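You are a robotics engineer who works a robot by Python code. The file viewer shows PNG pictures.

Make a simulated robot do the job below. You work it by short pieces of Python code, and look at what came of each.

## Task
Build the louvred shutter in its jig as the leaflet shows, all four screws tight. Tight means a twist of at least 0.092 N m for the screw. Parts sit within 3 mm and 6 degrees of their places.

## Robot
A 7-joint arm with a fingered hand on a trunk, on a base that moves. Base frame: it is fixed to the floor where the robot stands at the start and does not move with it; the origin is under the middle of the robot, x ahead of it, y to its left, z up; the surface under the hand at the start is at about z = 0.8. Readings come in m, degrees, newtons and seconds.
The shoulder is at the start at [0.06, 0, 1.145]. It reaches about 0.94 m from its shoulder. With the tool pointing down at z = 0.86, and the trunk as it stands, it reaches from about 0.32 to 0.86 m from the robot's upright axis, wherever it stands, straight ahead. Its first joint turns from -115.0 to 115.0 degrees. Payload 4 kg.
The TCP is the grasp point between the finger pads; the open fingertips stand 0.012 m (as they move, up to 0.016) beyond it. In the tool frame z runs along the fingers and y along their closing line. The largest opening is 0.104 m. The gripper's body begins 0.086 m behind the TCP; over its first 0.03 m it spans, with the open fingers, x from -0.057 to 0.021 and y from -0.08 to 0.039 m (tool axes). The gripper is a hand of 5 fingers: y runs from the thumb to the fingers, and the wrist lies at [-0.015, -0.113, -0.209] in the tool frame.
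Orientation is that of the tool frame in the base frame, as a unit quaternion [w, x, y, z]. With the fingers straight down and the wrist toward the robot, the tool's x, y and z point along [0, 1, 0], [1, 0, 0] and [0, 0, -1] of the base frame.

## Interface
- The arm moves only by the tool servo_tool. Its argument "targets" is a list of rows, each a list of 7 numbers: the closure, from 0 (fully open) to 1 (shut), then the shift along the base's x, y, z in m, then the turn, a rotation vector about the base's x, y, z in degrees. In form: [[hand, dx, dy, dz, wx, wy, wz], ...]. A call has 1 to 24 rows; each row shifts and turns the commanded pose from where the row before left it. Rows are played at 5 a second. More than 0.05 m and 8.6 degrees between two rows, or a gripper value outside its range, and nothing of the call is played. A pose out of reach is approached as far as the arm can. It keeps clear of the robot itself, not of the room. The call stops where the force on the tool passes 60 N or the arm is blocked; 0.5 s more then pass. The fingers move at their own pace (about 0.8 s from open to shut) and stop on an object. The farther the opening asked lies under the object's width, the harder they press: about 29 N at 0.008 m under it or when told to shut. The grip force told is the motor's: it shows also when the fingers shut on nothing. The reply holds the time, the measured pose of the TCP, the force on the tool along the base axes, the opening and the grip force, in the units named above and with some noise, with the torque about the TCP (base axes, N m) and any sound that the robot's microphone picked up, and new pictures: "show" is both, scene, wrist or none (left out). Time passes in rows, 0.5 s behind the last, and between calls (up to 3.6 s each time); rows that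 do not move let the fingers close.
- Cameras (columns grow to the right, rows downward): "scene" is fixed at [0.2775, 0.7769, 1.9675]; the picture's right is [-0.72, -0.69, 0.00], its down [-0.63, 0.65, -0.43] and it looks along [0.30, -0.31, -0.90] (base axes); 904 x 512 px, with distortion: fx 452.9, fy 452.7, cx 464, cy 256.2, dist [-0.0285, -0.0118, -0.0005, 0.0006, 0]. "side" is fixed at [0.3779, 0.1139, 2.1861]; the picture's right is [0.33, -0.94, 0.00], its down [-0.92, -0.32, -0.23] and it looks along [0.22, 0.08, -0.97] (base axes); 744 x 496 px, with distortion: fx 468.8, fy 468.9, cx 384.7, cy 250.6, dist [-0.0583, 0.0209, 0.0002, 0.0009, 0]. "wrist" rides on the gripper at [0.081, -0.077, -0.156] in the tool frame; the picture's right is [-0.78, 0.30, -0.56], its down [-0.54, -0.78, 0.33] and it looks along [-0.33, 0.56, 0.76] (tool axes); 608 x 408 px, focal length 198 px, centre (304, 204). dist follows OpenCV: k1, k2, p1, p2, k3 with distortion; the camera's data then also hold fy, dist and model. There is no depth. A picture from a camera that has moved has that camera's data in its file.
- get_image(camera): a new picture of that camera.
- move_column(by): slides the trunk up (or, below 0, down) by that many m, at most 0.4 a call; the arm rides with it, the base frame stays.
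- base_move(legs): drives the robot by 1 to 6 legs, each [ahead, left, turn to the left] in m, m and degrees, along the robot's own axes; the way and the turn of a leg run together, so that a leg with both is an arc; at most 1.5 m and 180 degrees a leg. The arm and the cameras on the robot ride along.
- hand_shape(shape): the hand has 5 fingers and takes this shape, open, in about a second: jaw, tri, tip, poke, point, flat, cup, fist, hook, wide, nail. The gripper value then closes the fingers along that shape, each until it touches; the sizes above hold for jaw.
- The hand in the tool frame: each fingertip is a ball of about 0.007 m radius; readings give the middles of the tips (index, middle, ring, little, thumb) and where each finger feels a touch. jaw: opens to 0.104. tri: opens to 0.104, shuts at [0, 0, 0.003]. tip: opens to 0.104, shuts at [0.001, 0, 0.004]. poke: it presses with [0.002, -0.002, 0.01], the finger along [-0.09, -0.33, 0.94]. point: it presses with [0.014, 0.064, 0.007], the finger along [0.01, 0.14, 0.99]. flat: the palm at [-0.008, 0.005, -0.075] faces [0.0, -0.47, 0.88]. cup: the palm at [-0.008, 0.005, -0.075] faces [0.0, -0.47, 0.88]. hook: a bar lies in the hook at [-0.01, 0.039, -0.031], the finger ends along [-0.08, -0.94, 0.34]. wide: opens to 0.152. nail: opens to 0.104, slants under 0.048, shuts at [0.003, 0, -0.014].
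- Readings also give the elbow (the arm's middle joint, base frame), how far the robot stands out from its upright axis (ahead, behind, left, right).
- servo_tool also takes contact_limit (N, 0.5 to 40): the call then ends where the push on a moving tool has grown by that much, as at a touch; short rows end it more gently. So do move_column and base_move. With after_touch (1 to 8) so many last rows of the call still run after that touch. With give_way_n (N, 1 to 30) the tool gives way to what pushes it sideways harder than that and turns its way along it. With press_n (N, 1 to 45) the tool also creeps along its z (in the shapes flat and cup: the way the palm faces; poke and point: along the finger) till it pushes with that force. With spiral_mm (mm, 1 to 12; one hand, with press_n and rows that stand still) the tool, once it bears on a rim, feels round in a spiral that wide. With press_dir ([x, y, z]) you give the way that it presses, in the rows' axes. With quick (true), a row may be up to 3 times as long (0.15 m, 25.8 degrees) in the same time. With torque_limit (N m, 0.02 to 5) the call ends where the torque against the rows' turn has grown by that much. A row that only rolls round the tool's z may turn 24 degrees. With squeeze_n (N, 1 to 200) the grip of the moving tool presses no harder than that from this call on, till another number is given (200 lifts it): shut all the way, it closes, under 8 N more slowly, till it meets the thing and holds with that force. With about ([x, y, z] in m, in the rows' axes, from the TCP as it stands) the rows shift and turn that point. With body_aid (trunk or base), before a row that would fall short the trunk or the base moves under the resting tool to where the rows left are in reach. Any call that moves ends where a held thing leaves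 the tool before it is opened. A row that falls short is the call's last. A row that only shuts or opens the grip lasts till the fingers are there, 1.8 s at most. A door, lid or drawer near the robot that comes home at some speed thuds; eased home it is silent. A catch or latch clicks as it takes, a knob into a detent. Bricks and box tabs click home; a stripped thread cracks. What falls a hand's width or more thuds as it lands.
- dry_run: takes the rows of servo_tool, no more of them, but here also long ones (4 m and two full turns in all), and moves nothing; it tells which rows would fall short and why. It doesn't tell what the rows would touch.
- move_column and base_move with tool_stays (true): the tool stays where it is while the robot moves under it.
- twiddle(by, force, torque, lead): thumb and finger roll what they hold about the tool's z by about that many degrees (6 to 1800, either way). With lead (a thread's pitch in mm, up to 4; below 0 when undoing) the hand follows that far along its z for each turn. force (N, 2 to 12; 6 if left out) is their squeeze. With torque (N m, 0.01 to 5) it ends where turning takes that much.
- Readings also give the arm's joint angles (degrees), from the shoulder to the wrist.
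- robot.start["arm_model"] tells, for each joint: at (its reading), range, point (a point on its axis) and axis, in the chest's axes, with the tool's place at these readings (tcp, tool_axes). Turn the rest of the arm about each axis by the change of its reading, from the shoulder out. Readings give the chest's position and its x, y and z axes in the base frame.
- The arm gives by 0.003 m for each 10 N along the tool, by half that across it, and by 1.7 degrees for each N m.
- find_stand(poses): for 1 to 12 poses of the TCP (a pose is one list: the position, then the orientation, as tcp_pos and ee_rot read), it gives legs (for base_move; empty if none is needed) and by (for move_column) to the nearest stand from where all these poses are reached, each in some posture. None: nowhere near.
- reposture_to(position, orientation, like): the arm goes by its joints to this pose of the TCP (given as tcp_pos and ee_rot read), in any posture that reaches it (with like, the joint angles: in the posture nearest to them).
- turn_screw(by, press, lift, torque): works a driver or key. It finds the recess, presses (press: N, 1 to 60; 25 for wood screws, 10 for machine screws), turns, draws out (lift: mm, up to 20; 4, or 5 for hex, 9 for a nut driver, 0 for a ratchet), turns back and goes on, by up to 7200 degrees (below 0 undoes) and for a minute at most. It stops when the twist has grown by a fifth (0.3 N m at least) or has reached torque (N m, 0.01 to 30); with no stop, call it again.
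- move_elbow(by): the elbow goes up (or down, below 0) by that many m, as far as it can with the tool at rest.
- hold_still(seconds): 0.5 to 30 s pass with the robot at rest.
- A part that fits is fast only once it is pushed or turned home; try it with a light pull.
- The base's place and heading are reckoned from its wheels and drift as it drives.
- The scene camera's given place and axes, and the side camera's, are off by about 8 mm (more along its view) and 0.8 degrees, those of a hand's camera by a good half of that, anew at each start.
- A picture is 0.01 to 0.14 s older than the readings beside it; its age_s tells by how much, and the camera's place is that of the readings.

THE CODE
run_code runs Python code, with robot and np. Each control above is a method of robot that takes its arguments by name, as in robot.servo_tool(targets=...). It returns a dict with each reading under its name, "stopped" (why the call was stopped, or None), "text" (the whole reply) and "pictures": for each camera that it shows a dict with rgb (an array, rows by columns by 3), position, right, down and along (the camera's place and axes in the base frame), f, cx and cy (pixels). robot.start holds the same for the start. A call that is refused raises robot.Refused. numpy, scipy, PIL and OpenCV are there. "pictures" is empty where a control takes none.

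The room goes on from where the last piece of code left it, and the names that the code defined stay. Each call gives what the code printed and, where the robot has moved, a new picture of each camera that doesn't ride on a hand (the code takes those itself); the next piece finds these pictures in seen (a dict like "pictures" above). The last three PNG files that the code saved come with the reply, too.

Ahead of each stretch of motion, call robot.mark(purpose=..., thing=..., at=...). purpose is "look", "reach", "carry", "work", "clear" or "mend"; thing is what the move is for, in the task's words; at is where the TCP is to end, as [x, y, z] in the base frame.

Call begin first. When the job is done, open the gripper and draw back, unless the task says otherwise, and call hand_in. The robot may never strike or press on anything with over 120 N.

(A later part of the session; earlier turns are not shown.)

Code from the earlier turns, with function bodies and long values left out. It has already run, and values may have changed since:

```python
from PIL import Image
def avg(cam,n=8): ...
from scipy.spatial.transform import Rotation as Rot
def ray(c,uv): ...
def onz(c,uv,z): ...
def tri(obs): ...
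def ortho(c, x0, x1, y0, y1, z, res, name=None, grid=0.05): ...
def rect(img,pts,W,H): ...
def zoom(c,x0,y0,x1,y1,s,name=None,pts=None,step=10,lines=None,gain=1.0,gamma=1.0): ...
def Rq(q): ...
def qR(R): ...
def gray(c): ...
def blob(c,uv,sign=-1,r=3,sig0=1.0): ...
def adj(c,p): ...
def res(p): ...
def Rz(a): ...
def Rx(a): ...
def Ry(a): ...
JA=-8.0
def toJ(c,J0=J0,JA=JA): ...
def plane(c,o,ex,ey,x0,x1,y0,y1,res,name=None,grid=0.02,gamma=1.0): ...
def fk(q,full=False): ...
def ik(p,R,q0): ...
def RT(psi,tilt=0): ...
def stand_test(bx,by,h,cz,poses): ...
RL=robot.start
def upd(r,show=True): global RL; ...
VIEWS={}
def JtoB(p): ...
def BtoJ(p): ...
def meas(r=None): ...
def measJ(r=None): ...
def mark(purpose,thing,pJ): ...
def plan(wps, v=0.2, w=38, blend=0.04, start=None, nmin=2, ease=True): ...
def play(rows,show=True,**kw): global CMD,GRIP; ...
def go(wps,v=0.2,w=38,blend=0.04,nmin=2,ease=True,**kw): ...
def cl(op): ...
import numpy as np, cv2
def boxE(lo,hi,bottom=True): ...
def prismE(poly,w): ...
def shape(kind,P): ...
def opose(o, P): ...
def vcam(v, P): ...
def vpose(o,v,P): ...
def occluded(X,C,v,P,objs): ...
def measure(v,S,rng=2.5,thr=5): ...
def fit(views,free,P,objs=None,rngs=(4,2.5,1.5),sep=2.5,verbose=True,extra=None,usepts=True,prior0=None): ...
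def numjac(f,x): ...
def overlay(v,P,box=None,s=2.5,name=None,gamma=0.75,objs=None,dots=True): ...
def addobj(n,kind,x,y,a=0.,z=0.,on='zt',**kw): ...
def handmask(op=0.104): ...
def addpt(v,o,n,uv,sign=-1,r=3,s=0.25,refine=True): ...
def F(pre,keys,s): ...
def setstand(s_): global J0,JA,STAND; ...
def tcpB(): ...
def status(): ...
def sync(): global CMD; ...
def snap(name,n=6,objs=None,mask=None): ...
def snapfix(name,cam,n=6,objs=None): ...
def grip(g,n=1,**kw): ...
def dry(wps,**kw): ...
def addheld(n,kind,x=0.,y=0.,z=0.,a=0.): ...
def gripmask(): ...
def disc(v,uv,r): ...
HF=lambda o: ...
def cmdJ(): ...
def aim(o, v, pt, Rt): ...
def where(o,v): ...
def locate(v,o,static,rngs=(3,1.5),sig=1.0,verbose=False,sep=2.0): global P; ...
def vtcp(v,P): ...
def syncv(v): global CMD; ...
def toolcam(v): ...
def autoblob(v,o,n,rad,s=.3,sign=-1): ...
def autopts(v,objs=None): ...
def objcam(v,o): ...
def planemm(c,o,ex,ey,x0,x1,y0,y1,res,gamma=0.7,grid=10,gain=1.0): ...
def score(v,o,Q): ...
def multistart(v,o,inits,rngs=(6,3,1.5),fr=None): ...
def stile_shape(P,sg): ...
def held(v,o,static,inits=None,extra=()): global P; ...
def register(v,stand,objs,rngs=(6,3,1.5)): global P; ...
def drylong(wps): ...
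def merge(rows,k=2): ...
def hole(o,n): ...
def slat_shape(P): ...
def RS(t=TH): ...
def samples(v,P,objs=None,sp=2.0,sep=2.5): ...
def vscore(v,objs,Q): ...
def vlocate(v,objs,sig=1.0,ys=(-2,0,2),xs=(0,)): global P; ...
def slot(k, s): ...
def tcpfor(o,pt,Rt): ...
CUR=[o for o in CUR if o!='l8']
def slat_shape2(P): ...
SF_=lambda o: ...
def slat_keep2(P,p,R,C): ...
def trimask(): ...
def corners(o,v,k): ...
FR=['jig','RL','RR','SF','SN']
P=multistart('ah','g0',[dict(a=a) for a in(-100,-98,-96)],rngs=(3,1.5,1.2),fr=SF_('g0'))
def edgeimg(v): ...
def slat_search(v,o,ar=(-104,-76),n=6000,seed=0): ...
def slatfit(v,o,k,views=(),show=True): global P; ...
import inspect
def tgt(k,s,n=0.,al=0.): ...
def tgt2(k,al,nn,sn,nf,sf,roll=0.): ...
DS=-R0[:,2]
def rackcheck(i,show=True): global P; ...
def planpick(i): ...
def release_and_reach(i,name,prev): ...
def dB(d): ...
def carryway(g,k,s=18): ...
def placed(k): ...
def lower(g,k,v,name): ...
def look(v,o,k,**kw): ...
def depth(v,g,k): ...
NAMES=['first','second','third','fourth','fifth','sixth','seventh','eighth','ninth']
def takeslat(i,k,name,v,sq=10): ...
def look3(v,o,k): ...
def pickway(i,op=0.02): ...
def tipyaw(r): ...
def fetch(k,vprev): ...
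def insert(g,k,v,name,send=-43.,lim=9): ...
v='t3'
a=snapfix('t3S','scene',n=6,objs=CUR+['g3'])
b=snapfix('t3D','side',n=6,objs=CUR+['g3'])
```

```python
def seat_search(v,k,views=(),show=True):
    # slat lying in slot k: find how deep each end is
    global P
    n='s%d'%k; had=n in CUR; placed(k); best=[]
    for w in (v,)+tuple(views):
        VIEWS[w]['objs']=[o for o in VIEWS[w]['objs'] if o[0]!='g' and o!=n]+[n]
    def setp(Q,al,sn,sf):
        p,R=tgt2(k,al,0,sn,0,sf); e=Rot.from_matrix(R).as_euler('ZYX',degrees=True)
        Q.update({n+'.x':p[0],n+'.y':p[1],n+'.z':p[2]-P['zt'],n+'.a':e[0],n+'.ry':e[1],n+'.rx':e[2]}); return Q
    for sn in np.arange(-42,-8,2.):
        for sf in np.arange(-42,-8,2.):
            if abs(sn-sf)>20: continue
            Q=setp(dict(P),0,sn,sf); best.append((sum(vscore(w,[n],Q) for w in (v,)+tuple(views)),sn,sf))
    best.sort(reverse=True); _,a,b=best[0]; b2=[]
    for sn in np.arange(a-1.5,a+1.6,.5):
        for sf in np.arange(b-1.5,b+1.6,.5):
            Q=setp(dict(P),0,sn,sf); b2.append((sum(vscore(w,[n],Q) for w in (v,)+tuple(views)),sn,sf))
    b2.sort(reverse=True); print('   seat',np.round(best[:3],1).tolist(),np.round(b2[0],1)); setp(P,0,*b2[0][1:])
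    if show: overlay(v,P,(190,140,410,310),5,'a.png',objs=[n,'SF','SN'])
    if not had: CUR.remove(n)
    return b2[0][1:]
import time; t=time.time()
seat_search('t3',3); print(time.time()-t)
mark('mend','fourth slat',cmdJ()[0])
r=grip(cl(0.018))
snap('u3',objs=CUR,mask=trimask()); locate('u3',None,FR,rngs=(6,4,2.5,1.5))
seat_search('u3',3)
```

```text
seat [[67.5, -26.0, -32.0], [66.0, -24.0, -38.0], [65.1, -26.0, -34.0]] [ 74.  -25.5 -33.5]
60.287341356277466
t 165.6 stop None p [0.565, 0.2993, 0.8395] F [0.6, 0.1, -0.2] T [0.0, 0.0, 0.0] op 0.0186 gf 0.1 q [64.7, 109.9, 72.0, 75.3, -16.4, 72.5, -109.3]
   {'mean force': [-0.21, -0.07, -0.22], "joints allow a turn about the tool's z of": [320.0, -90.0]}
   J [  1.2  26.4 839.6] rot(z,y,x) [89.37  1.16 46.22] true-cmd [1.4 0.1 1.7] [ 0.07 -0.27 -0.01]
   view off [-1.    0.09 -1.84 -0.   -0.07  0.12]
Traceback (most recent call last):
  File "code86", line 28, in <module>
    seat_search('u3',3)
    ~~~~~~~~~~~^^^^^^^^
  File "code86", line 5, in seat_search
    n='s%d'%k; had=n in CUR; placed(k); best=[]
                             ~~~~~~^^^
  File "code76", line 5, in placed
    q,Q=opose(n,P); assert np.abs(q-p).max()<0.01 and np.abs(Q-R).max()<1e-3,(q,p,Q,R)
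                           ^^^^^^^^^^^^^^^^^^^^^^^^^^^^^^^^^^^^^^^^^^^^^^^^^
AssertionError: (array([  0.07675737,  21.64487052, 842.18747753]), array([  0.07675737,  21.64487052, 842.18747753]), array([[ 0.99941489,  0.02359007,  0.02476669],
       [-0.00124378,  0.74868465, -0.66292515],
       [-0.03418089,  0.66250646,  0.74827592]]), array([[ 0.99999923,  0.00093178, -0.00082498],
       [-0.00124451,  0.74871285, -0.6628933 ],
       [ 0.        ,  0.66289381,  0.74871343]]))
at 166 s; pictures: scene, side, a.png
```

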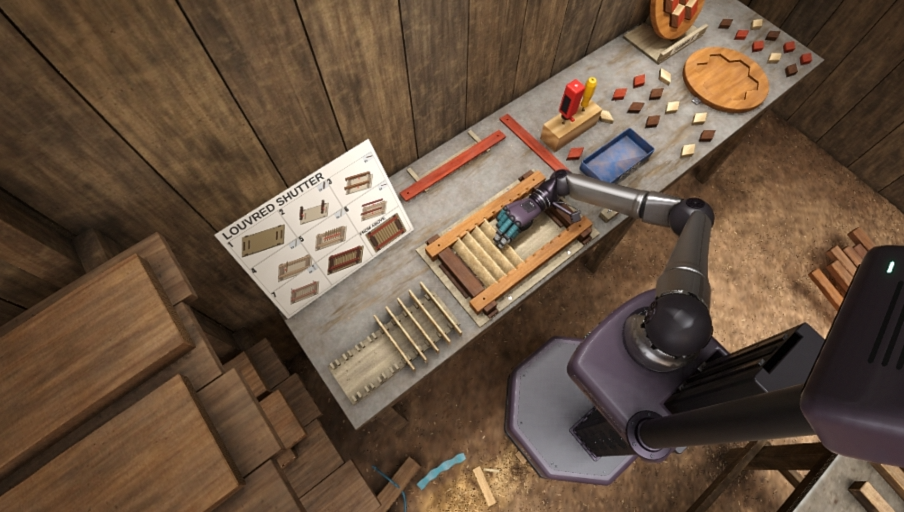

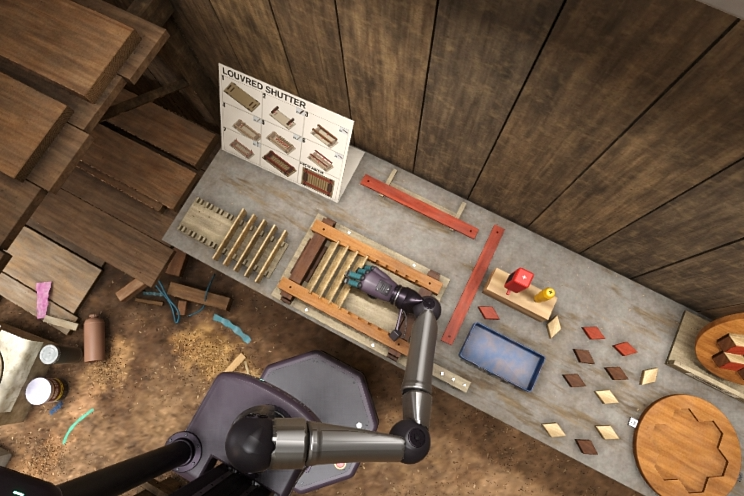

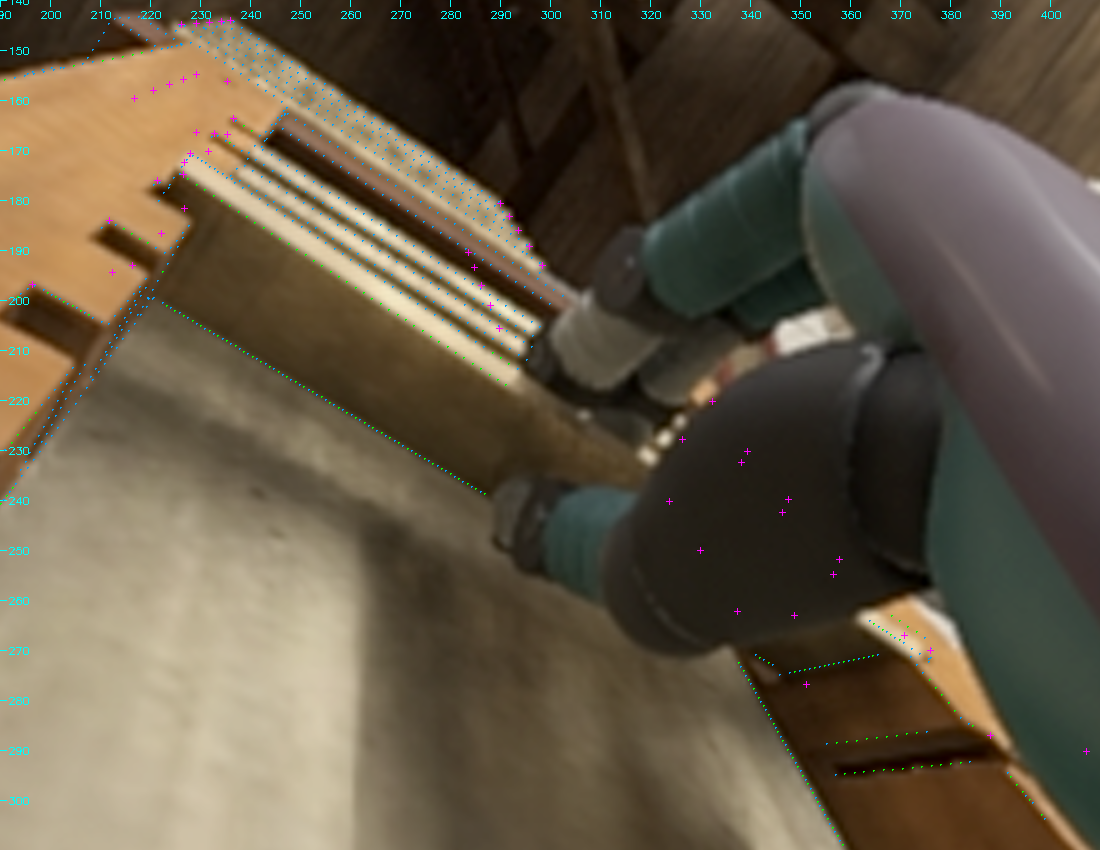

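```python
def placed(k):
    p,R=slot(k,-40.6); e=Rot.from_matrix(R).as_euler('ZYX',degrees=True); n='s%d'%k
    addobj(n,'slatC',p[0],p[1],a=e[0],z=p[2]-P['zt']); P[n+'.rx']=e[2]; P[n+'.ry']=0.
    if n not in CUR: CUR.append(n)
placed(3); VIEWS['u3']['objs']=list(CUR)
overlay('u3',P,(190,140,410,310),5,'a.png',objs=['s3','SF','SN']); CUR.remove('s3')
```

```text
at 166 s; pictures: a.png
```

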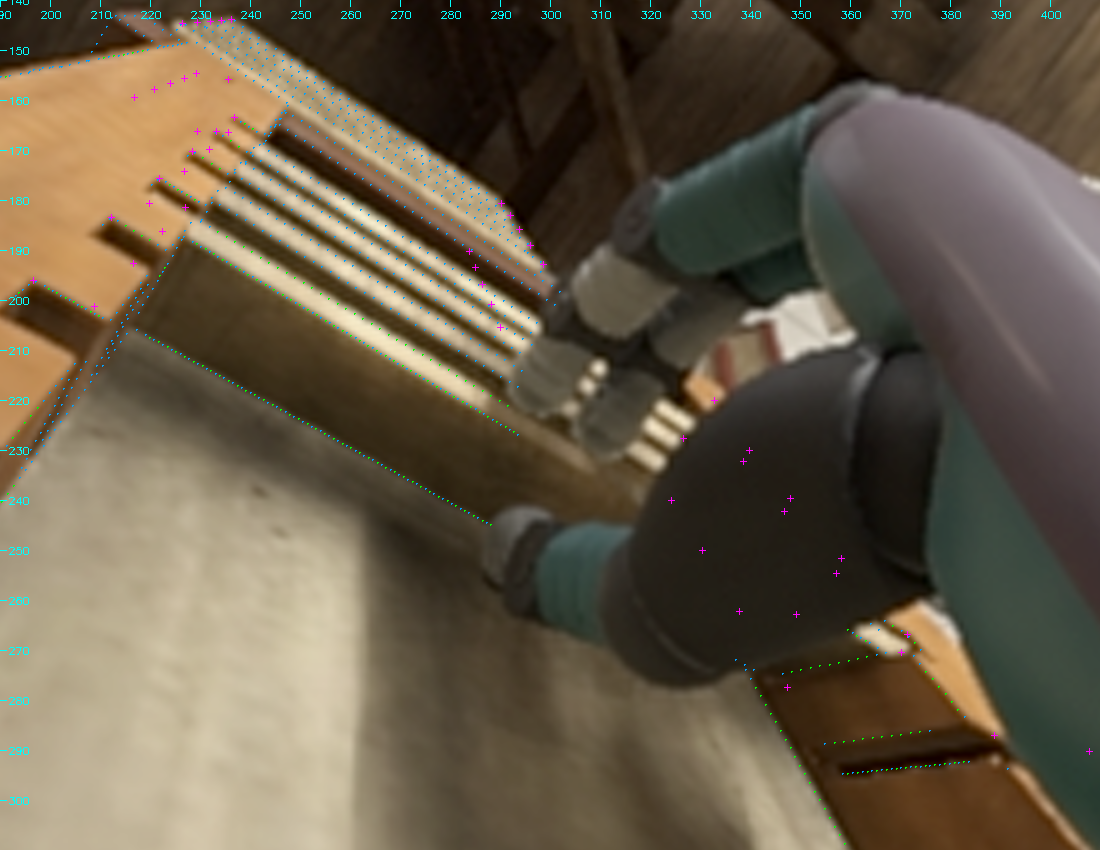

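```python
def pickway(i,op=0.02):
    o='l%d'%i; pc,Rc=cmdJ(); x=(P[o+'.x'])/1000; y=(P[o+'.y']-0.3)/1000
    up=pc-DS*max(0.012,(0.870-pc[2])/-DS[2])
    return [(up,Rc,None),(np.array([up[0],up[1]+0.03,0.895]),RT(90,38),None),(np.array([x,y,0.895]),RT(90),None),(np.array([x,y,0.836]),RT(90),None)]
def fetch(k,vprev):
    i=8-k; name=NAMES[k]+' slat'
    if vprev: syncv(vprev)
    mark('reach',name,pickway(i)[-1][0])
    r=play(planpick(i)); assert not r['stopped']
    placed(k-1)
    v='p%d'%k; snap(v,objs=CUR,mask=trimask()); vlocate(v,['l%d'%j for j in range(max(0,i-3),i+1)]+(['jig','RL','SF','SN'] if i<3 else []))
    pt=vtcp(v,P)[0]; print('   tcp',np.round(pt,1),'slat y',P['l%d.y'%i])
    assert abs(pt[1]-P['l%d.y'%i])<4.5 and abs(pt[2]-836.5)<2.5
    g=takeslat(i,k,name,v)
    P[g+'.a']=tipyaw(RL); P[g+'.rx']=-3.5; print('   yaw from tips',P[g+'.a'])
    W=carryway(g,k,s=17); mark('carry',name,W[-1][0])
    r=go(W,v=0.2,blend=0.03); print(r['fingertips']); assert not r['stopped']
    return look3('q%d'%k,g,k)
fetch(4,'u3')
```

```text
seen-cmd [ 0.17  0.3  -0.04] [ 0.07 -0.34  0.11]
t 170.2 stop None p [0.5736, 0.6989, 0.8371] F [0.4, 0.0, 0.3] T [0.01, -0.01, -0.01] op 0.0186 gf 0.0 q [-8.8, 70.0, 44.2, 84.2, -22.1, 17.8, -48.4]
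   {"joints allow a turn about the tool's z of": [220.0, -130.0]}
   J [-40.7 424.1 836.6] rot(z,y,x) [89.85  0.12 -0.11] true-cmd [ 2.2 -1.4  0.6] [-0.11  0.12 -0.15]
   view off [-2.    2.16  0.67  0.04  0.03  0.04] 283
   tcp [-42.8 426.4 837.3] slat y 425.78
t 172.0 stop None p [0.5734, 0.6992, 0.837] F [0.2, -1.9, 1.4] T [-0.01, 0.01, 0.02] op 0.0 gf 10.2 q [-8.8, 70.0, 44.1, 84.2, -22.1, 17.8, -48.4]
   {'mean force': [-0.24, -0.82, 0.84], 'touch': [[0.0078, 0.0043, 0.002], [-0.008, 0.004, 0.004], None, None, [0.0004, -0.0025, 0.0042]], "joints allow a turn about the tool's z of": [220.0, -130.0]}
   J [-41.  424.3 836.6] rot(z,y,x) [89.89  0.1  -0.14] true-cmd [ 1.9 -1.3  0.6] [-0.14  0.1  -0.11]
[[0.0078, 0.009, 0.004], [-0.0078, 0.0085, 0.0048], [-0.0249, -0.0071, -0.0611], [-0.0356, -0.0081, -0.0672], [0.0005, -0.0082, 0.0026]]
   in hand [-0.7   0.08  3.69]
   yaw from tips -91.59114027119459
t 176.5 stop None p [0.5567, 0.2256, 0.8845] F [-0.6, 0.2, 0.5] T [0.04, -0.01, -0.02] op 0.0 gf 10.0 q [70.9, 103.4, 74.8, 75.5, -15.0, 78.8, -109.5]
   {'touch': [[0.0101, 0.0044, 0.005], [-0.0071, 0.0014, 0.0038], None, None, [-0.0002, -0.0031, 0.0033]], "joints allow a turn about the tool's z of": [320.0, -90.0]}
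   J [  1.1 -48.2 884.4] rot(z,y,x) [91.34 -2.74 44.69] true-cmd [ 1.4 -1.7  2.2] [-0.32  0.19 -0.31]
[[0.0089, 0.0096, 0.0032], [-0.0081, 0.0068, 0.0039], [-0.0253, -0.0036, -0.0658], [-0.0373, -0.0054, -0.0717], [0.0012, -0.0074, 0.0041]]
   view off [-1.1   0.46 -1.93 -0.    0.02  0.19]
{'q4': (108, 0.12)}
g4.x=0.11(0.48)  g4.y=-0.66(0.30)  g4.z=4.31(0.83)  g4.a=-92.93(0.33)  g4.rx=-0.98(0.61)  g4.ry=0.15(0.63)
   lower corners vs slot mouths: along 1.27 | near n 2.46 s 14.98 | far n -2.23 s 22.03 | yaw -1.45 pitch -2.37 roll 2.19
{'q4': (108, 0.14), 'q4S': (51, 0.42), 'q4D': (47, 0.3)}
g4.x=0.57(0.23)  g4.y=-0.42(0.22)  g4.z=3.60(0.34)  g4.a=-93.27(0.17)  g4.rx=-1.18(0.59)  g4.ry=-0.53(0.33)
   lower corners vs slot mouths: along 1.47 | near n 3.40 s 13.28 | far n -2.45 s 22.36 | yaw -1.81 pitch -3.04 roll 1.98
at 177 s; pictures: scene, side, a.png
```

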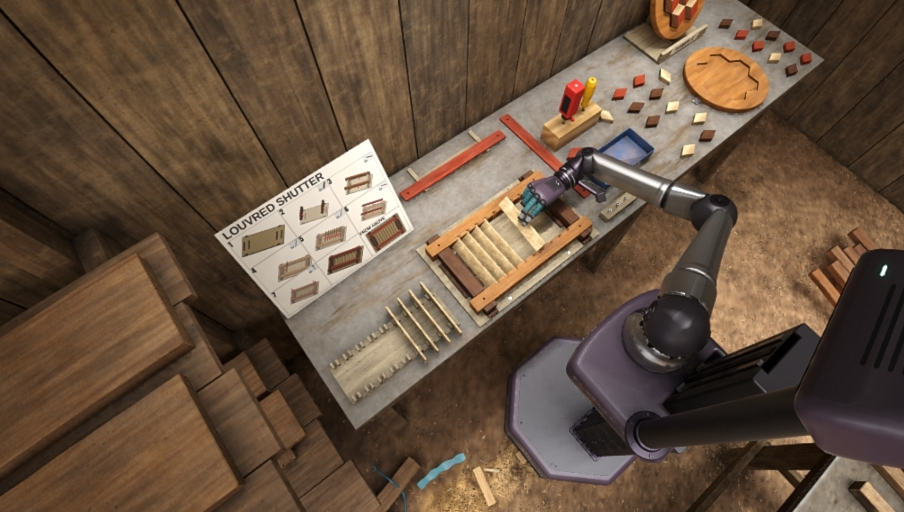

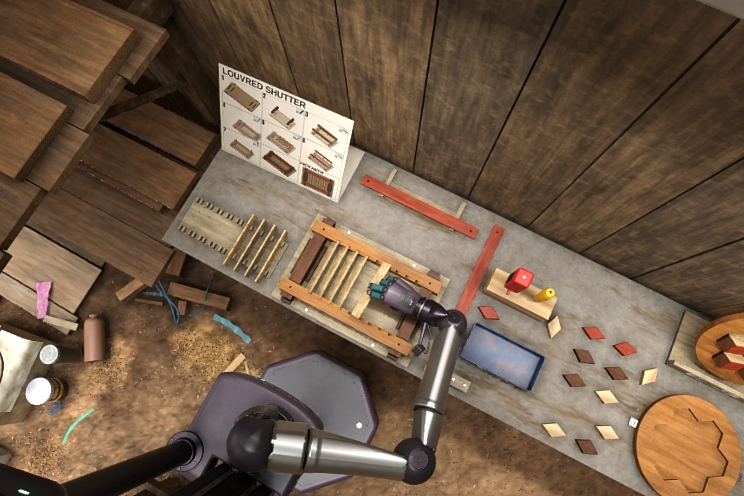

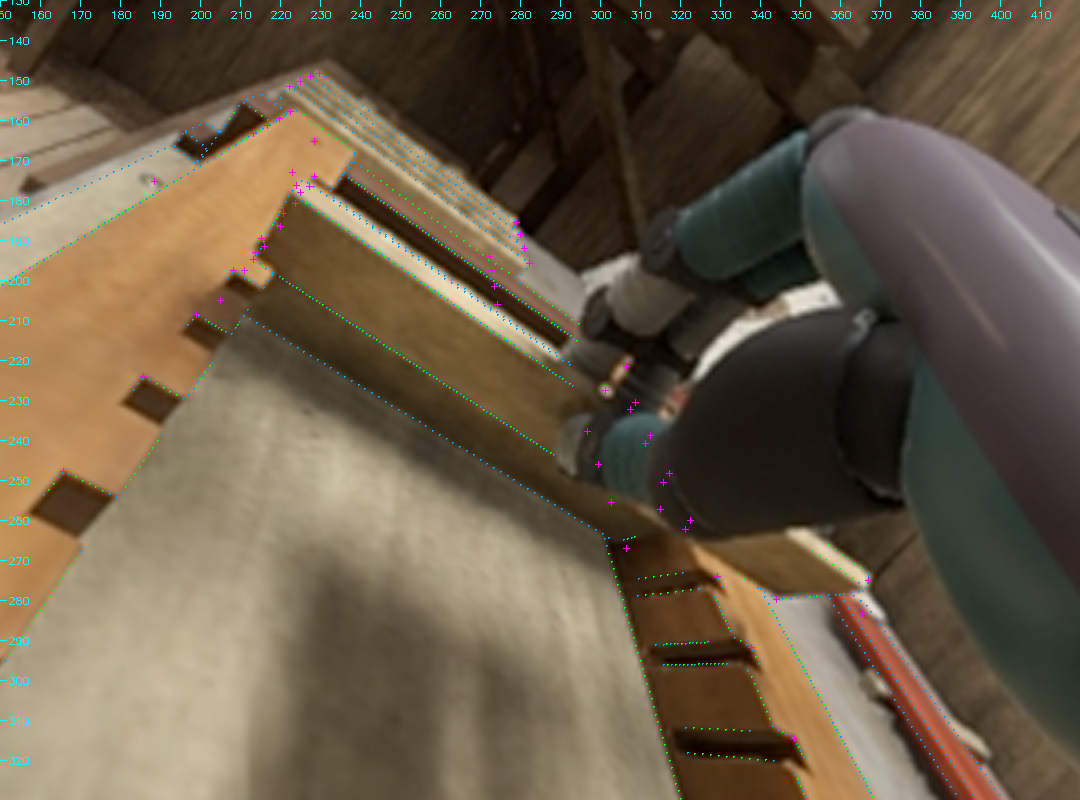

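```python
def entered(k):
    v='t%d'%k; g='g%d'%k
    snap(v,objs=CUR+[g],mask=trimask()); locate(v,None,FR,rngs=(6,4,2.5,1.5)); corners(g,v,k)
    a=overlay(v,P,(190,140,410,310),4,'a.png',objs=[g,'SF','SN'])
    b=zoom(avg('side',3),310,220,430,350,680/130)
    A=np.array(Image.open('a.png')); Image.fromarray(np.hstack([A,b[:A.shape[0]]])).save('a.png')
r=insert('g4',4,'q4','fifth slat',send=-20,lim=7)
entered(4)
rackcheck(3,False)
```

```text
seen-cmd [-0.27 -0.95  0.2 ] [-0.32  0.21 -0.11]
   rows 12
t 179.3 stop None p [0.5612, 0.2499, 0.8548] F [-1.1, -1.1, 0.3] T [-0.03, -0.02, 0.03] op 0.0 gf 10.0 q [66.4, 104.8, 72.9, 73.5, -16.7, 78.6, -110.9]
   {'touch': [[0.0097, 0.0027, 0.0025], [-0.0081, 0.002, 0.0032], None, None, [0.0002, -0.0029, 0.0042]], "joints allow a turn about the tool's z of": [320.0, -90.0]}
   J [  1.7 -22.3 855.9] rot(z,y,x) [93.63  0.46 42.95] true-cmd [ 2.2 -0.1  1.5] [ 0.26 -0.3   0.28]
   view off [-1.54  0.42 -1.64  0.03  0.06 -0.03]
   lower corners vs slot mouths: along 0.52 | near n -0.45 s -20.32 | far n 0.63 s -20.27 | yaw 0.35 pitch -0.01 roll 0.29
   rack l3 [-42.9  388.71   0.  ] -> [-43.09 386.85   0.24]
at 179 s; pictures: scene, side, a.png
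```

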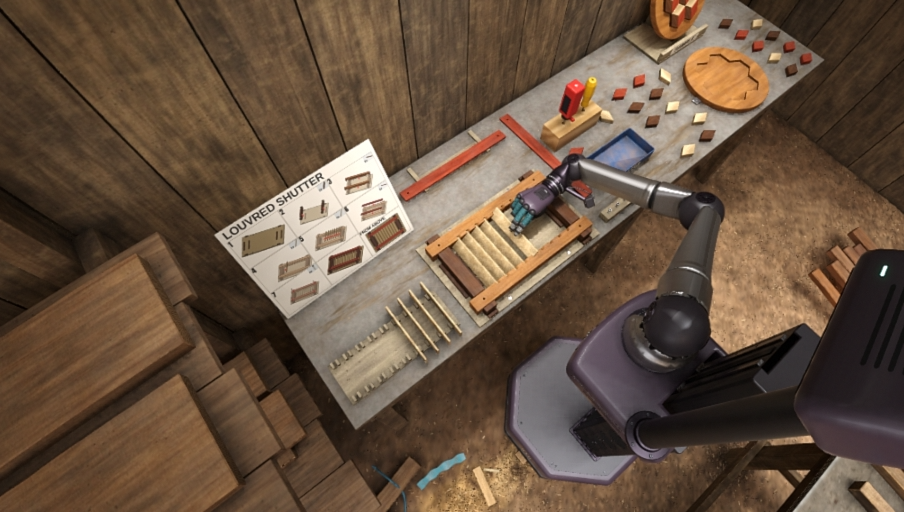

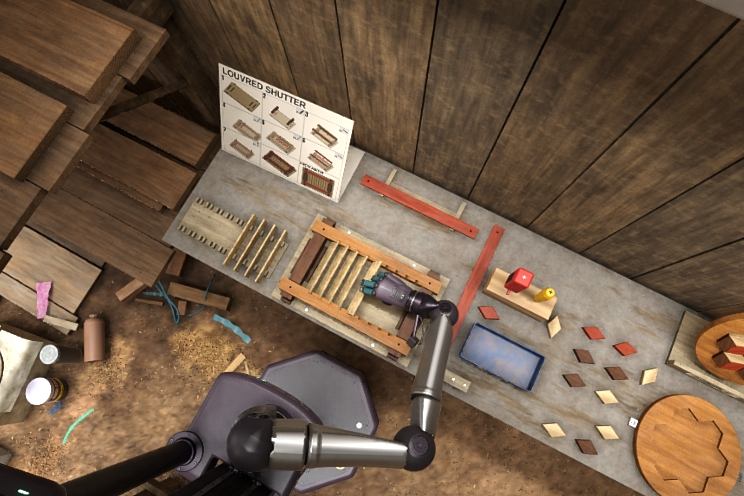

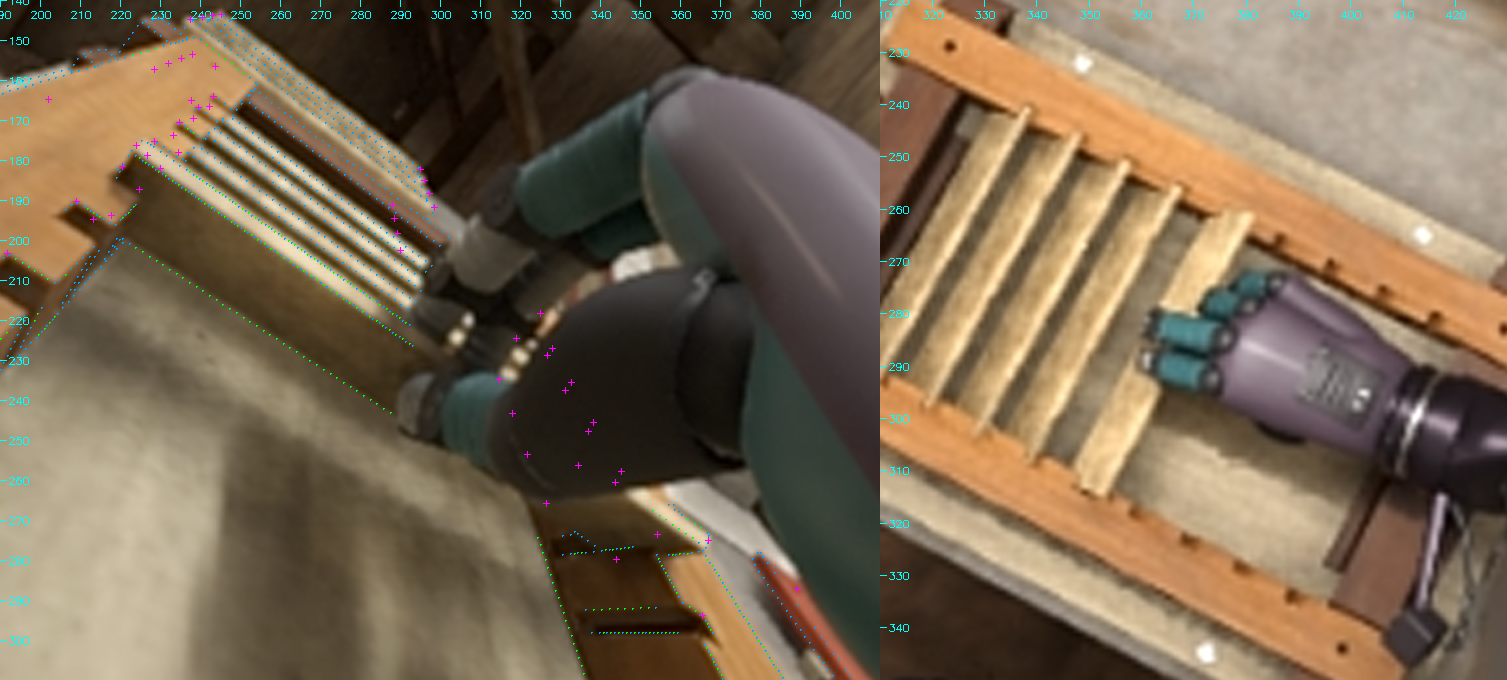

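```python
def letgo(k,op=0.018):
    mark('clear',NAMES[k]+' slat',cmdJ()[0]); grip(cl(op),show=False)
    v='u%d'%k; n='s%d'%k; placed(k); snap(v,objs=CUR,mask=trimask()); locate(v,None,FR,rngs=(6,4,2.5,1.5))
    sc=[]
    for s in(-42,-40.6,-39,-37,-34,-30,-25,-20):
        Q=dict(P); p,R=slot(k,s); Q[n+'.y']=p[1]; Q[n+'.z']=p[2]-P['zt']; sc.append((round(vscore(v,[n],Q)),s))
    print('   seat scores',sc)
    overlay(v,P,(190,140,410,310),4,'b.png',objs=[n,'SF','SN'])
    return max(sc)[1]<-38
P['l3.y']=386.9
ok=letgo(4); print(ok)
if ok: fetch(5,'u4')
```

```text
view off [-1.49 -0.34 -1.18  0.01  0.01  0.11]
   seat scores [(33, -42), (90, -40.6), (49, -39), (1, -37), (16, -34), (5, -30), (3, -25), (7, -20)]
True
   seen-cmd [ 0.99  1.06 -1.03] [ 0.39 -0.22  0.25]
t 185.1 stop None p [0.5693, 0.6608, 0.8371] F [0.3, -0.4, 0.1] T [0.0, 0.0, -0.05] op 0.017 gf 0.1 q [-3.2, 67.3, 45.1, 90.0, -22.4, 17.0, -49.8]
   {"joints allow a turn about the tool's z of": [230.0, -150.0]}
   J [-41.7 385.4 837.6] rot(z,y,x) [89.34 -0.02 -0.29] true-cmd [ 1.2 -1.2  1.6] [-0.29 -0.02 -0.66]
   view off [ 0.11  2.47 -1.76  0.02  0.02  0.13] 196
   tcp [-41.8 388.2 835.8] slat y 386.9
t 186.8 stop None p [0.5692, 0.661, 0.837] F [-0.3, 1.0, -0.1] T [0.01, 0.01, 0.01] op 0.0009 gf 10.1 q [-3.2, 67.4, 45.2, 90.1, -22.4, 17.0, -49.8]
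   {'mean force': [0.47, 0.07, 0.21], 'touch': [[0.0079, 0.0011, 0.0036], [-0.0099, 0.003, 0.0045], None, None, [0.0003, -0.0028, 0.0031]], "joints allow a turn about the tool's z of": [230.0, -150.0]}
   J [-41.9 385.5 837.5] rot(z,y,x) [89.4  -0.01 -0.27] true-cmd [ 1.  -0.6  1.5] [-0.27 -0.01 -0.6 ]
[[0.0072, 0.0068, 0.0043], [-0.0087, 0.0079, 0.004], [-0.0254, -0.0068, -0.0634], [-0.0365, -0.0078, -0.0682], [0.0001, -0.009, 0.0034]]
   in hand [-0.7   1.07  5.15]
   yaw from tips -86.50294026070175
t 191.4 stop None p [0.5521, 0.1952, 0.8831] F [0.2, -0.1, -0.7] T [-0.01, 0.02, 0.0] op 0.0004 gf 9.6 q [72.8, 103.1, 74.4, 72.9, -13.8, 80.2, -106.6]
   {'touch': [[0.0081, 0.0026, 0.0033], [-0.0085, 0.0032, 0.0043], None, None, [0.0008, -0.0042, 0.0034]], "joints allow a turn about the tool's z of": [310.0, -90.0]}
   J [  1.6 -77.4 882.9] rot(z,y,x) [86.13 -2.59 44.74] true-cmd [0.8 0.2 1.8] [-0.26  0.39 -0.29]
[[0.0072, 0.0068, 0.0043], [-0.0082, 0.0072, 0.0043], [-0.0254, -0.005, -0.065], [-0.0369, -0.0069, -0.07], [0.0001, -0.009, 0.0034]]
   view off [-1.01 -1.84 -1.48  0.12 -0.07  0.24]
{'q5': (97, 0.09)}
g5.x=-0.17(0.46)  g5.y=-2.21(0.28)  g5.z=5.32(0.83)  g5.a=-89.59(0.29)  g5.rx=-3.41(0.50)  g5.ry=1.28(0.61)
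   lower corners vs slot mouths: along 2.42 | near n 3.40 s 17.15 | far n -6.50 s 20.05 | yaw -3.24 pitch -0.95 roll 0.02
{'q5': (95, 0.1), 'q5S': (50, 0.27), 'q5D': (47, 0.6)}
g5.x=0.86(0.24)  g5.y=-1.85(0.24)  g5.z=3.57(0.36)  g5.a=-90.19(0.17)  g5.rx=-3.83(0.52)  g5.ry=0.01(0.41)
   lower corners vs slot mouths: along 2.95 | near n 5.27 s 13.59 | far n -6.68 s 20.25 | yaw -3.93 pitch -2.16 roll -0.47
at 191 s; pictures: scene, side, b.png, a.png
```

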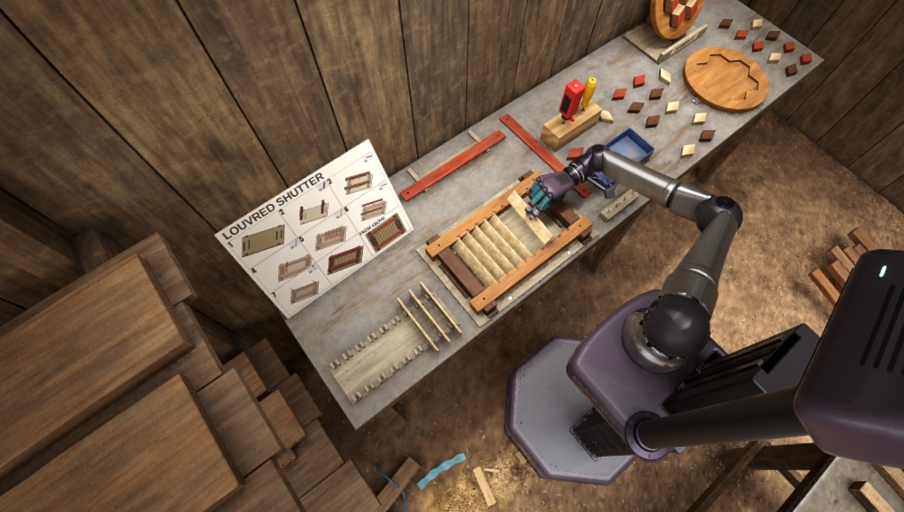

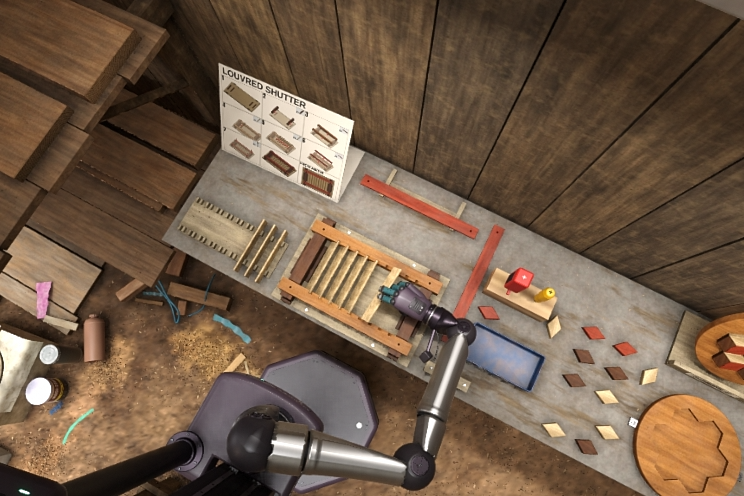

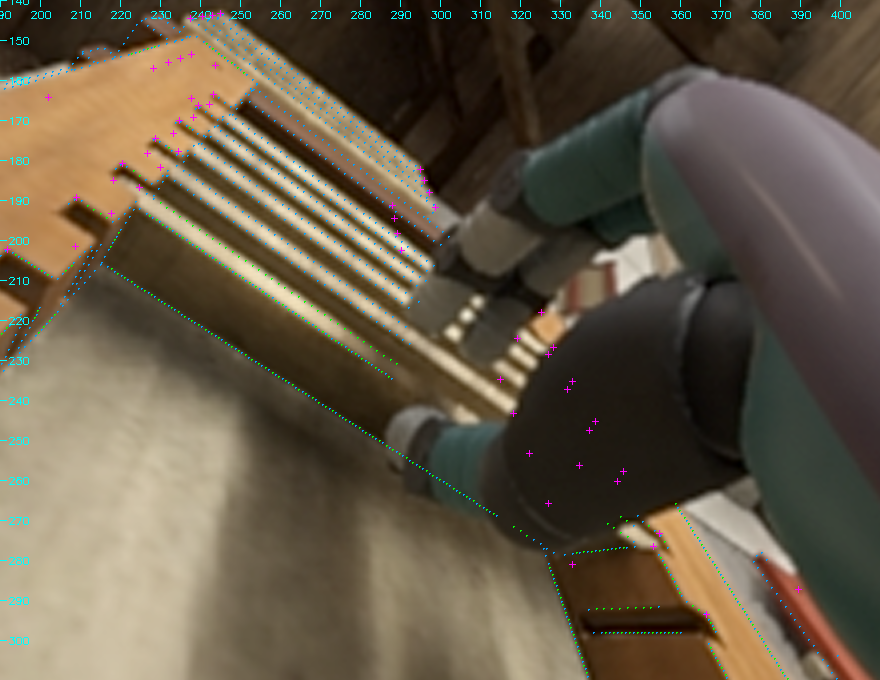

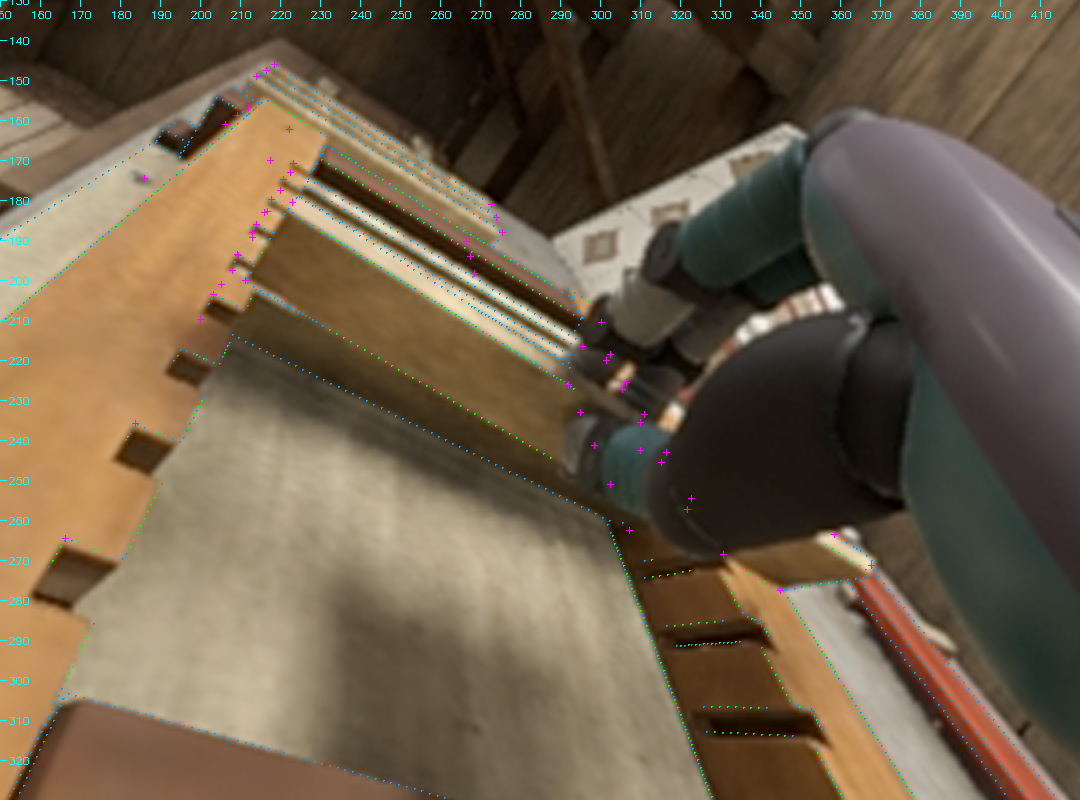

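```python
def relocate(v,objs=None):
    global P
    objs=objs or FR
    fr={**F('v'+v,'x y z',1.0),**F('v'+v,'rx ry rz',.08)}; pri={k:0 for k in fr}; res=[]
    for st in[(-1,0.5,-1.5),(-1,2.2,-1.5),(-1,-1.2,-1),(-2.2,.5,0),(0.5,.5,0)]:
        Q=dict(P); Q.update(pri); Q.update(zip(['v'+v+'.'+a for a in 'xyz'],st))
        Q=fit([v],fr,Q,objs=objs,rngs=(2.5,1.5),sep=2.0,prior0=pri,verbose=False); res.append((vscore(v,objs,Q),Q))
    print('   ',[(round(s),np.round([Q['v'+v+'.'+k] for k in 'xyz'],1).tolist()) for s,Q in res])
    P=max(res,key=lambda x:x[0])[1]; print('   view off',np.round([P['v'+v+'.'+k] for k in 'x y z rx ry rz'.split()],2))
relocate('q5')
P['g5.z0']=4.0
slatfit('q5','g5',5); slatfit('q5','g5',5,views=('q5S','q5D'))
overlay('q5',P,(100,130,420,408),3.5,'a.png',objs=['g5','SF','SN','RL','RR'])
```

```text
[(441, [-1.0, -0.5, -1.3]), (442, [-1.0, -0.4, -1.2]), (441, [-1.0, -0.5, -1.3]), (441, [-1.0, -0.4, -1.2]), (439, [-1.0, -0.4, -1.2])]
   view off [-0.99 -0.44 -1.22  0.06  0.01  0.14]
{'q5': (92, 0.09)}
g5.x=0.27(0.46)  g5.y=-2.12(0.35)  g5.z=4.47(0.83)  g5.a=-89.83(0.32)  g5.rx=-3.57(0.50)  g5.ry=0.85(0.66)
   lower corners vs slot mouths: along 2.86 | near n 5.21 s 14.87 | far n -5.90 s 19.07 | yaw -3.65 pitch -1.36 roll -0.22
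{'q5': (93, 0.09), 'q5S': (49, 0.43), 'q5D': (48, 0.27)}
g5.x=0.66(0.23)  g5.y=-1.92(0.23)  g5.z=3.98(0.36)  g5.a=-90.07(0.17)  g5.rx=-3.85(0.50)  g5.ry=0.22(0.40)
   lower corners vs slot mouths: along 3.08 | near n 5.85 s 13.48 | far n -6.09 s 19.54 | yaw -3.93 pitch -1.95 roll -0.53
at 191 s; pictures: a.png
```

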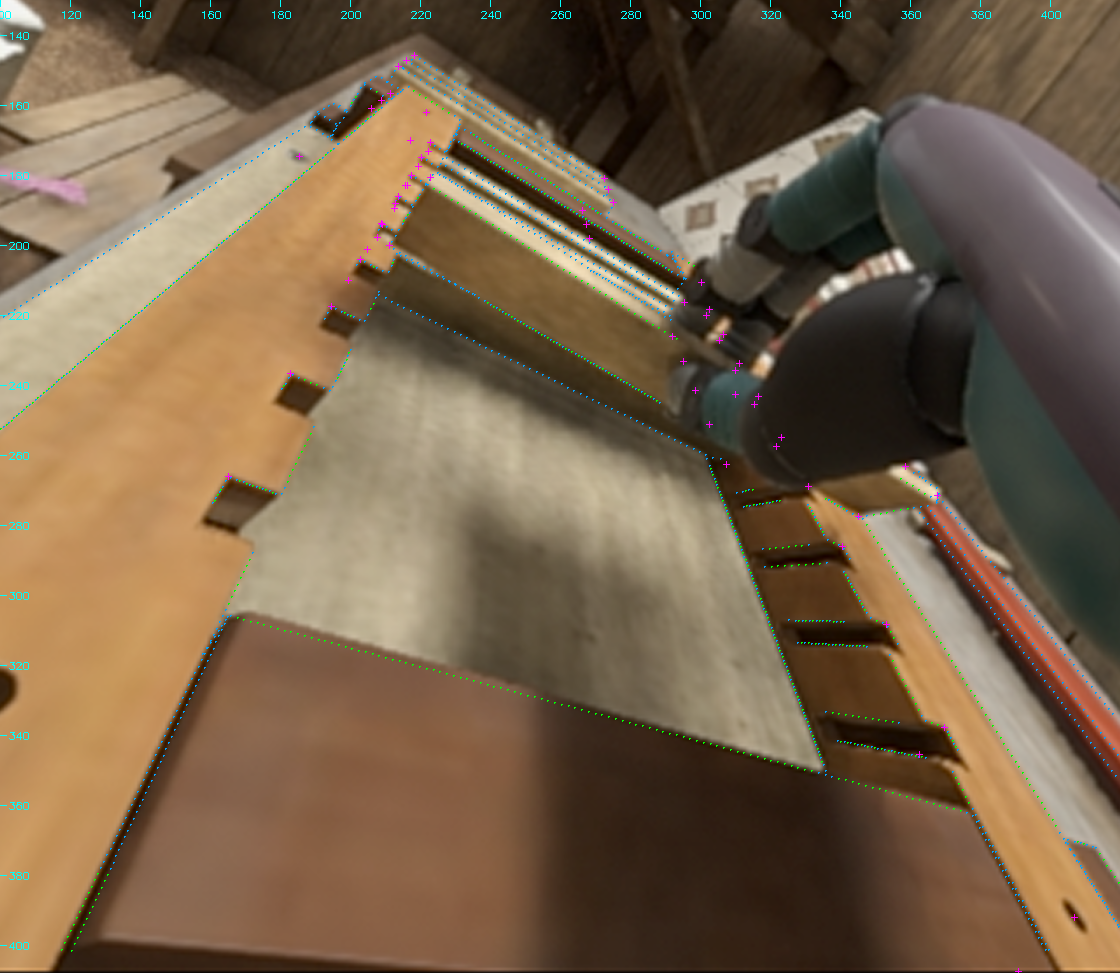

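```python
def look3(v,o,k):
    snap(v,objs=CUR+[o],mask=trimask()); relocate(v); out=slatfit(v,o,k)
    for n,cam in((v+'S','scene'),(v+'D','side')):
        snapfix(n,cam,n=4,objs=CUR+[o]); VIEWS[n]['tcpview']=v
    out=slatfit(v,o,k,views=(v+'S',v+'D'))
    overlay(v,P,(130,130,420,350),3.6,'a.png',objs=[o,'SF','SN','RL','RR'])
    return out
r=insert('g5',5,'q5','sixth slat',send=-20,lim=7)
entered(5)
rackcheck(2,False)
```

```text
seen-cmd [-0.63  0.03  0.68] [-0.2   0.4  -0.15]
   rows 12
t 194.4 stop None p [0.5557, 0.2188, 0.8551] F [0.1, -0.6, 0.1] T [0.02, 0.08, 0.03] op 0.0002 gf 9.6 q [69.1, 106.0, 73.3, 70.4, -15.1, 81.8, -110.3]
   {'touch': [[0.0087, 0.0026, 0.0042], [-0.0075, 0.0012, 0.0041], None, None, [0.0004, -0.0041, 0.0041]], "joints allow a turn about the tool's z of": [320.0, -80.0]}
   J [  0.8 -53.9 854.8] rot(z,y,x) [89.87 -0.54 45.53] true-cmd [ 2.8 -0.1  0.5] [ 0.17 -0.08 -0.29]
   view off [-1.7  -0.1  -0.48  0.08 -0.09  0.1 ]
   lower corners vs slot mouths: along 0.81 | near n 0.30 s -20.11 | far n 0.20 s -19.32 | yaw -0.03 pitch -0.26 roll 0.24
   rack l2 [-42.9  351.64   0.  ] -> [-42.94 351.9   -0.27]
at 194 s; pictures: scene, side, a.png
```

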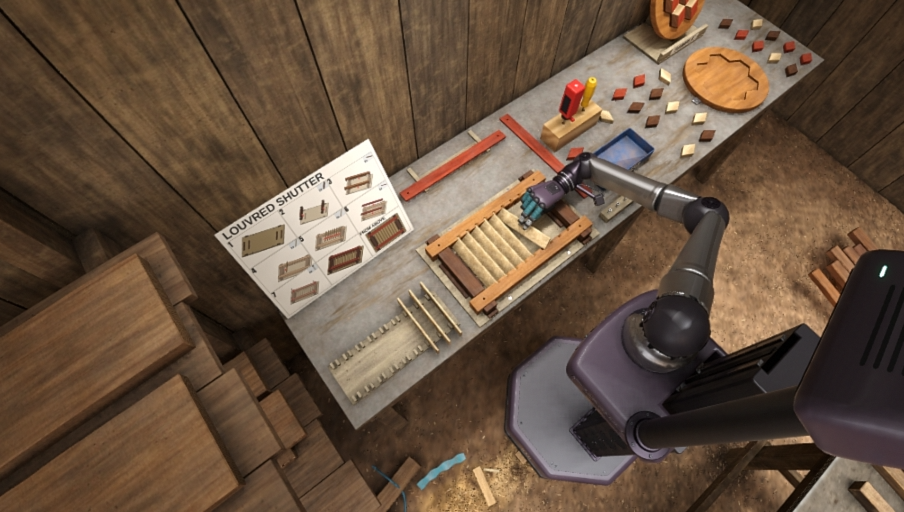

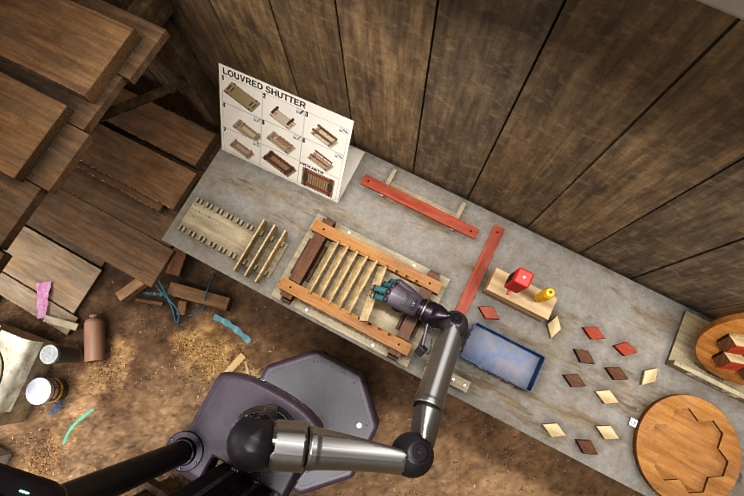

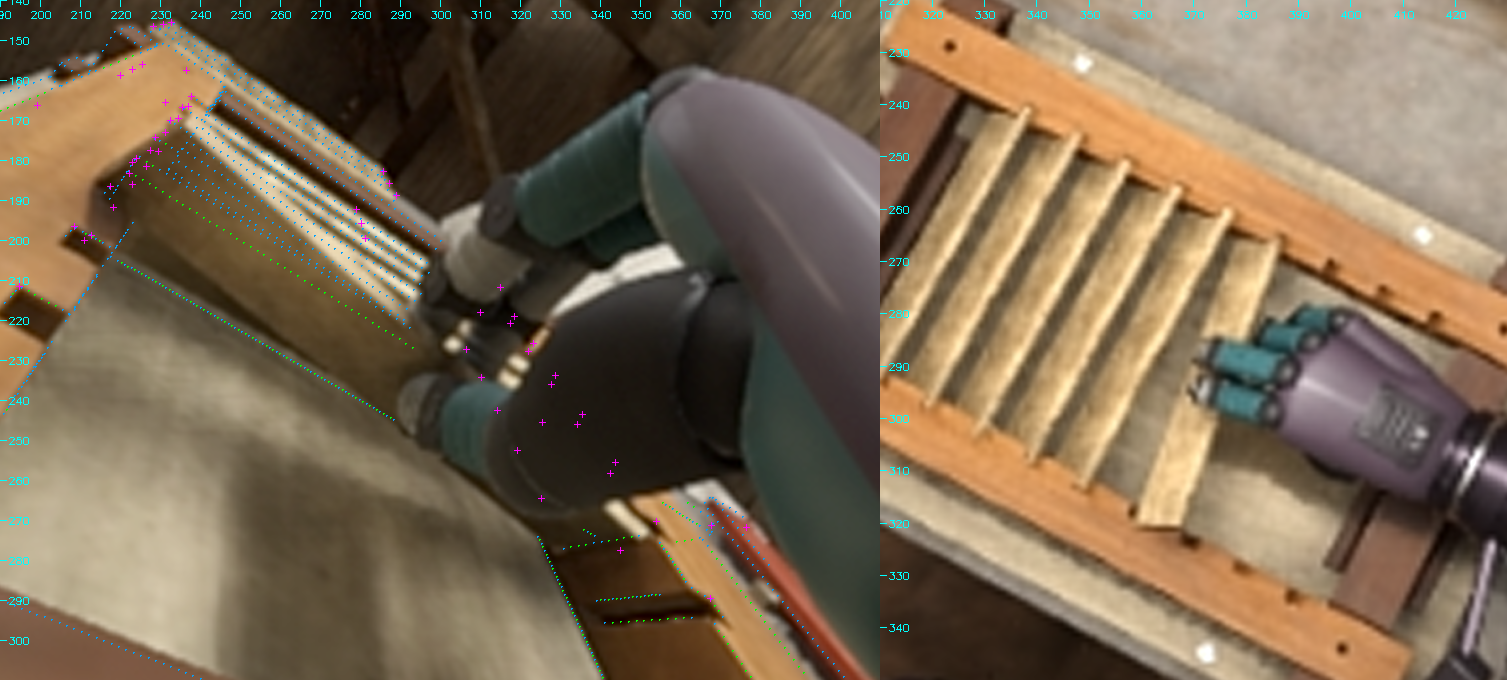

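```python
src=inspect.getsource(slat_search)
src=src.replace("def slat_search(v,o,ar=(-104,-76),n=6000,seed=0):","def slat_search2(v,o,ry0=0,rys=2.5,zs=1.5,ar=(-104,-76),n=12000,seed=0):").replace("(Z[:,5]/2.5)**2","((Z[:,5]-ry0)/rys)**2").replace("rs.normal(0,1.5,n)","rs.normal(ry0,rys*.6,n)").replace("P[o+'.z0'])/1.5)","P[o+'.z0'])/zs)").replace("rs.normal(P[o+'.z0'],1,n)","rs.normal(P[o+'.z0'],zs*.7,n)")
exec(src)
v='t5'; o='g5'
relocate(v)
for n,cam in((v+'S','scene'),(v+'D','side')):
    snapfix(n,cam,n=4,objs=CUR+[o]); VIEWS[n]['tcpview']=v
def widefit(v,o,k,ry0,views):
    global P
    res=[]
    for seed in range(3):
        z,s_=slat_search2(v,o,ry0=ry0,rys=8,zs=3,seed=seed)
        fr={o+'.x':1.5,o+'.y':4,o+'.z':3.0,o+'.a':8,o+'.rx':6,o+'.ry':8}
        Q=fit([v]+list(views),fr,P,objs=[o],rngs=(2.5,1.5,1.2),sep=2.0,verbose=False)
        sc=sum(vscore(w,[o],Q) for w in [v]+list(views)); res.append((sc,Q)); print(np.round(z,1),round(s_),round(sc),np.round([Q[o+'.'+a] for a in 'x y z a rx ry'.split()],1))
    P=max(res,key=lambda x:x[0])[1]; return corners(o,v,k)
widefit(v,o,5,13,(v+'S',v+'D'))
overlay(v,P,(190,140,410,310),4,'a.png',objs=[o,'SF','SN']); A=np.array(Image.open('a.png'))
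overlay(v+'D',P,(335,245,420,330),8,'a.png',objs=[o,'SF','SN']); B=np.array(Image.open('a.png'))
Image.fromarray(np.hstack([A,B[:A.shape[0]]])).save('a.png')
```

```text
[(311, [-1.7, -0.1, -0.5]), (309, [-1.7, -0.1, -0.5]), (311, [-1.7, -0.2, -0.4]), (309, [-1.7, -0.1, -0.5]), (230, [-1.1, 0.3, -0.8])]
   view off [-1.73 -0.06 -0.5   0.08 -0.1   0.09]
[ -0.6  -2.5   4.9 -92.1  -5.   14.5] 603 135 [  0.9  -3.6   3.3 -91.7  -4.6  14.6]
[ -0.4  -2.5   4.6 -92.2  -5.1  14.3] 603 135 [  0.9  -3.6   3.3 -91.7  -4.6  14.6]
[ -0.4  -2.6   4.7 -92.2  -4.5  14.2] 602 135 [  0.9  -3.6   3.3 -91.7  -4.6  14.6]
   lower corners vs slot mouths: along -6.49 | near n 1.07 s 2.14 | far n -0.65 s -40.73 | yaw -0.50 pitch 14.18 roll -0.27
at 194 s; pictures: a.png
```

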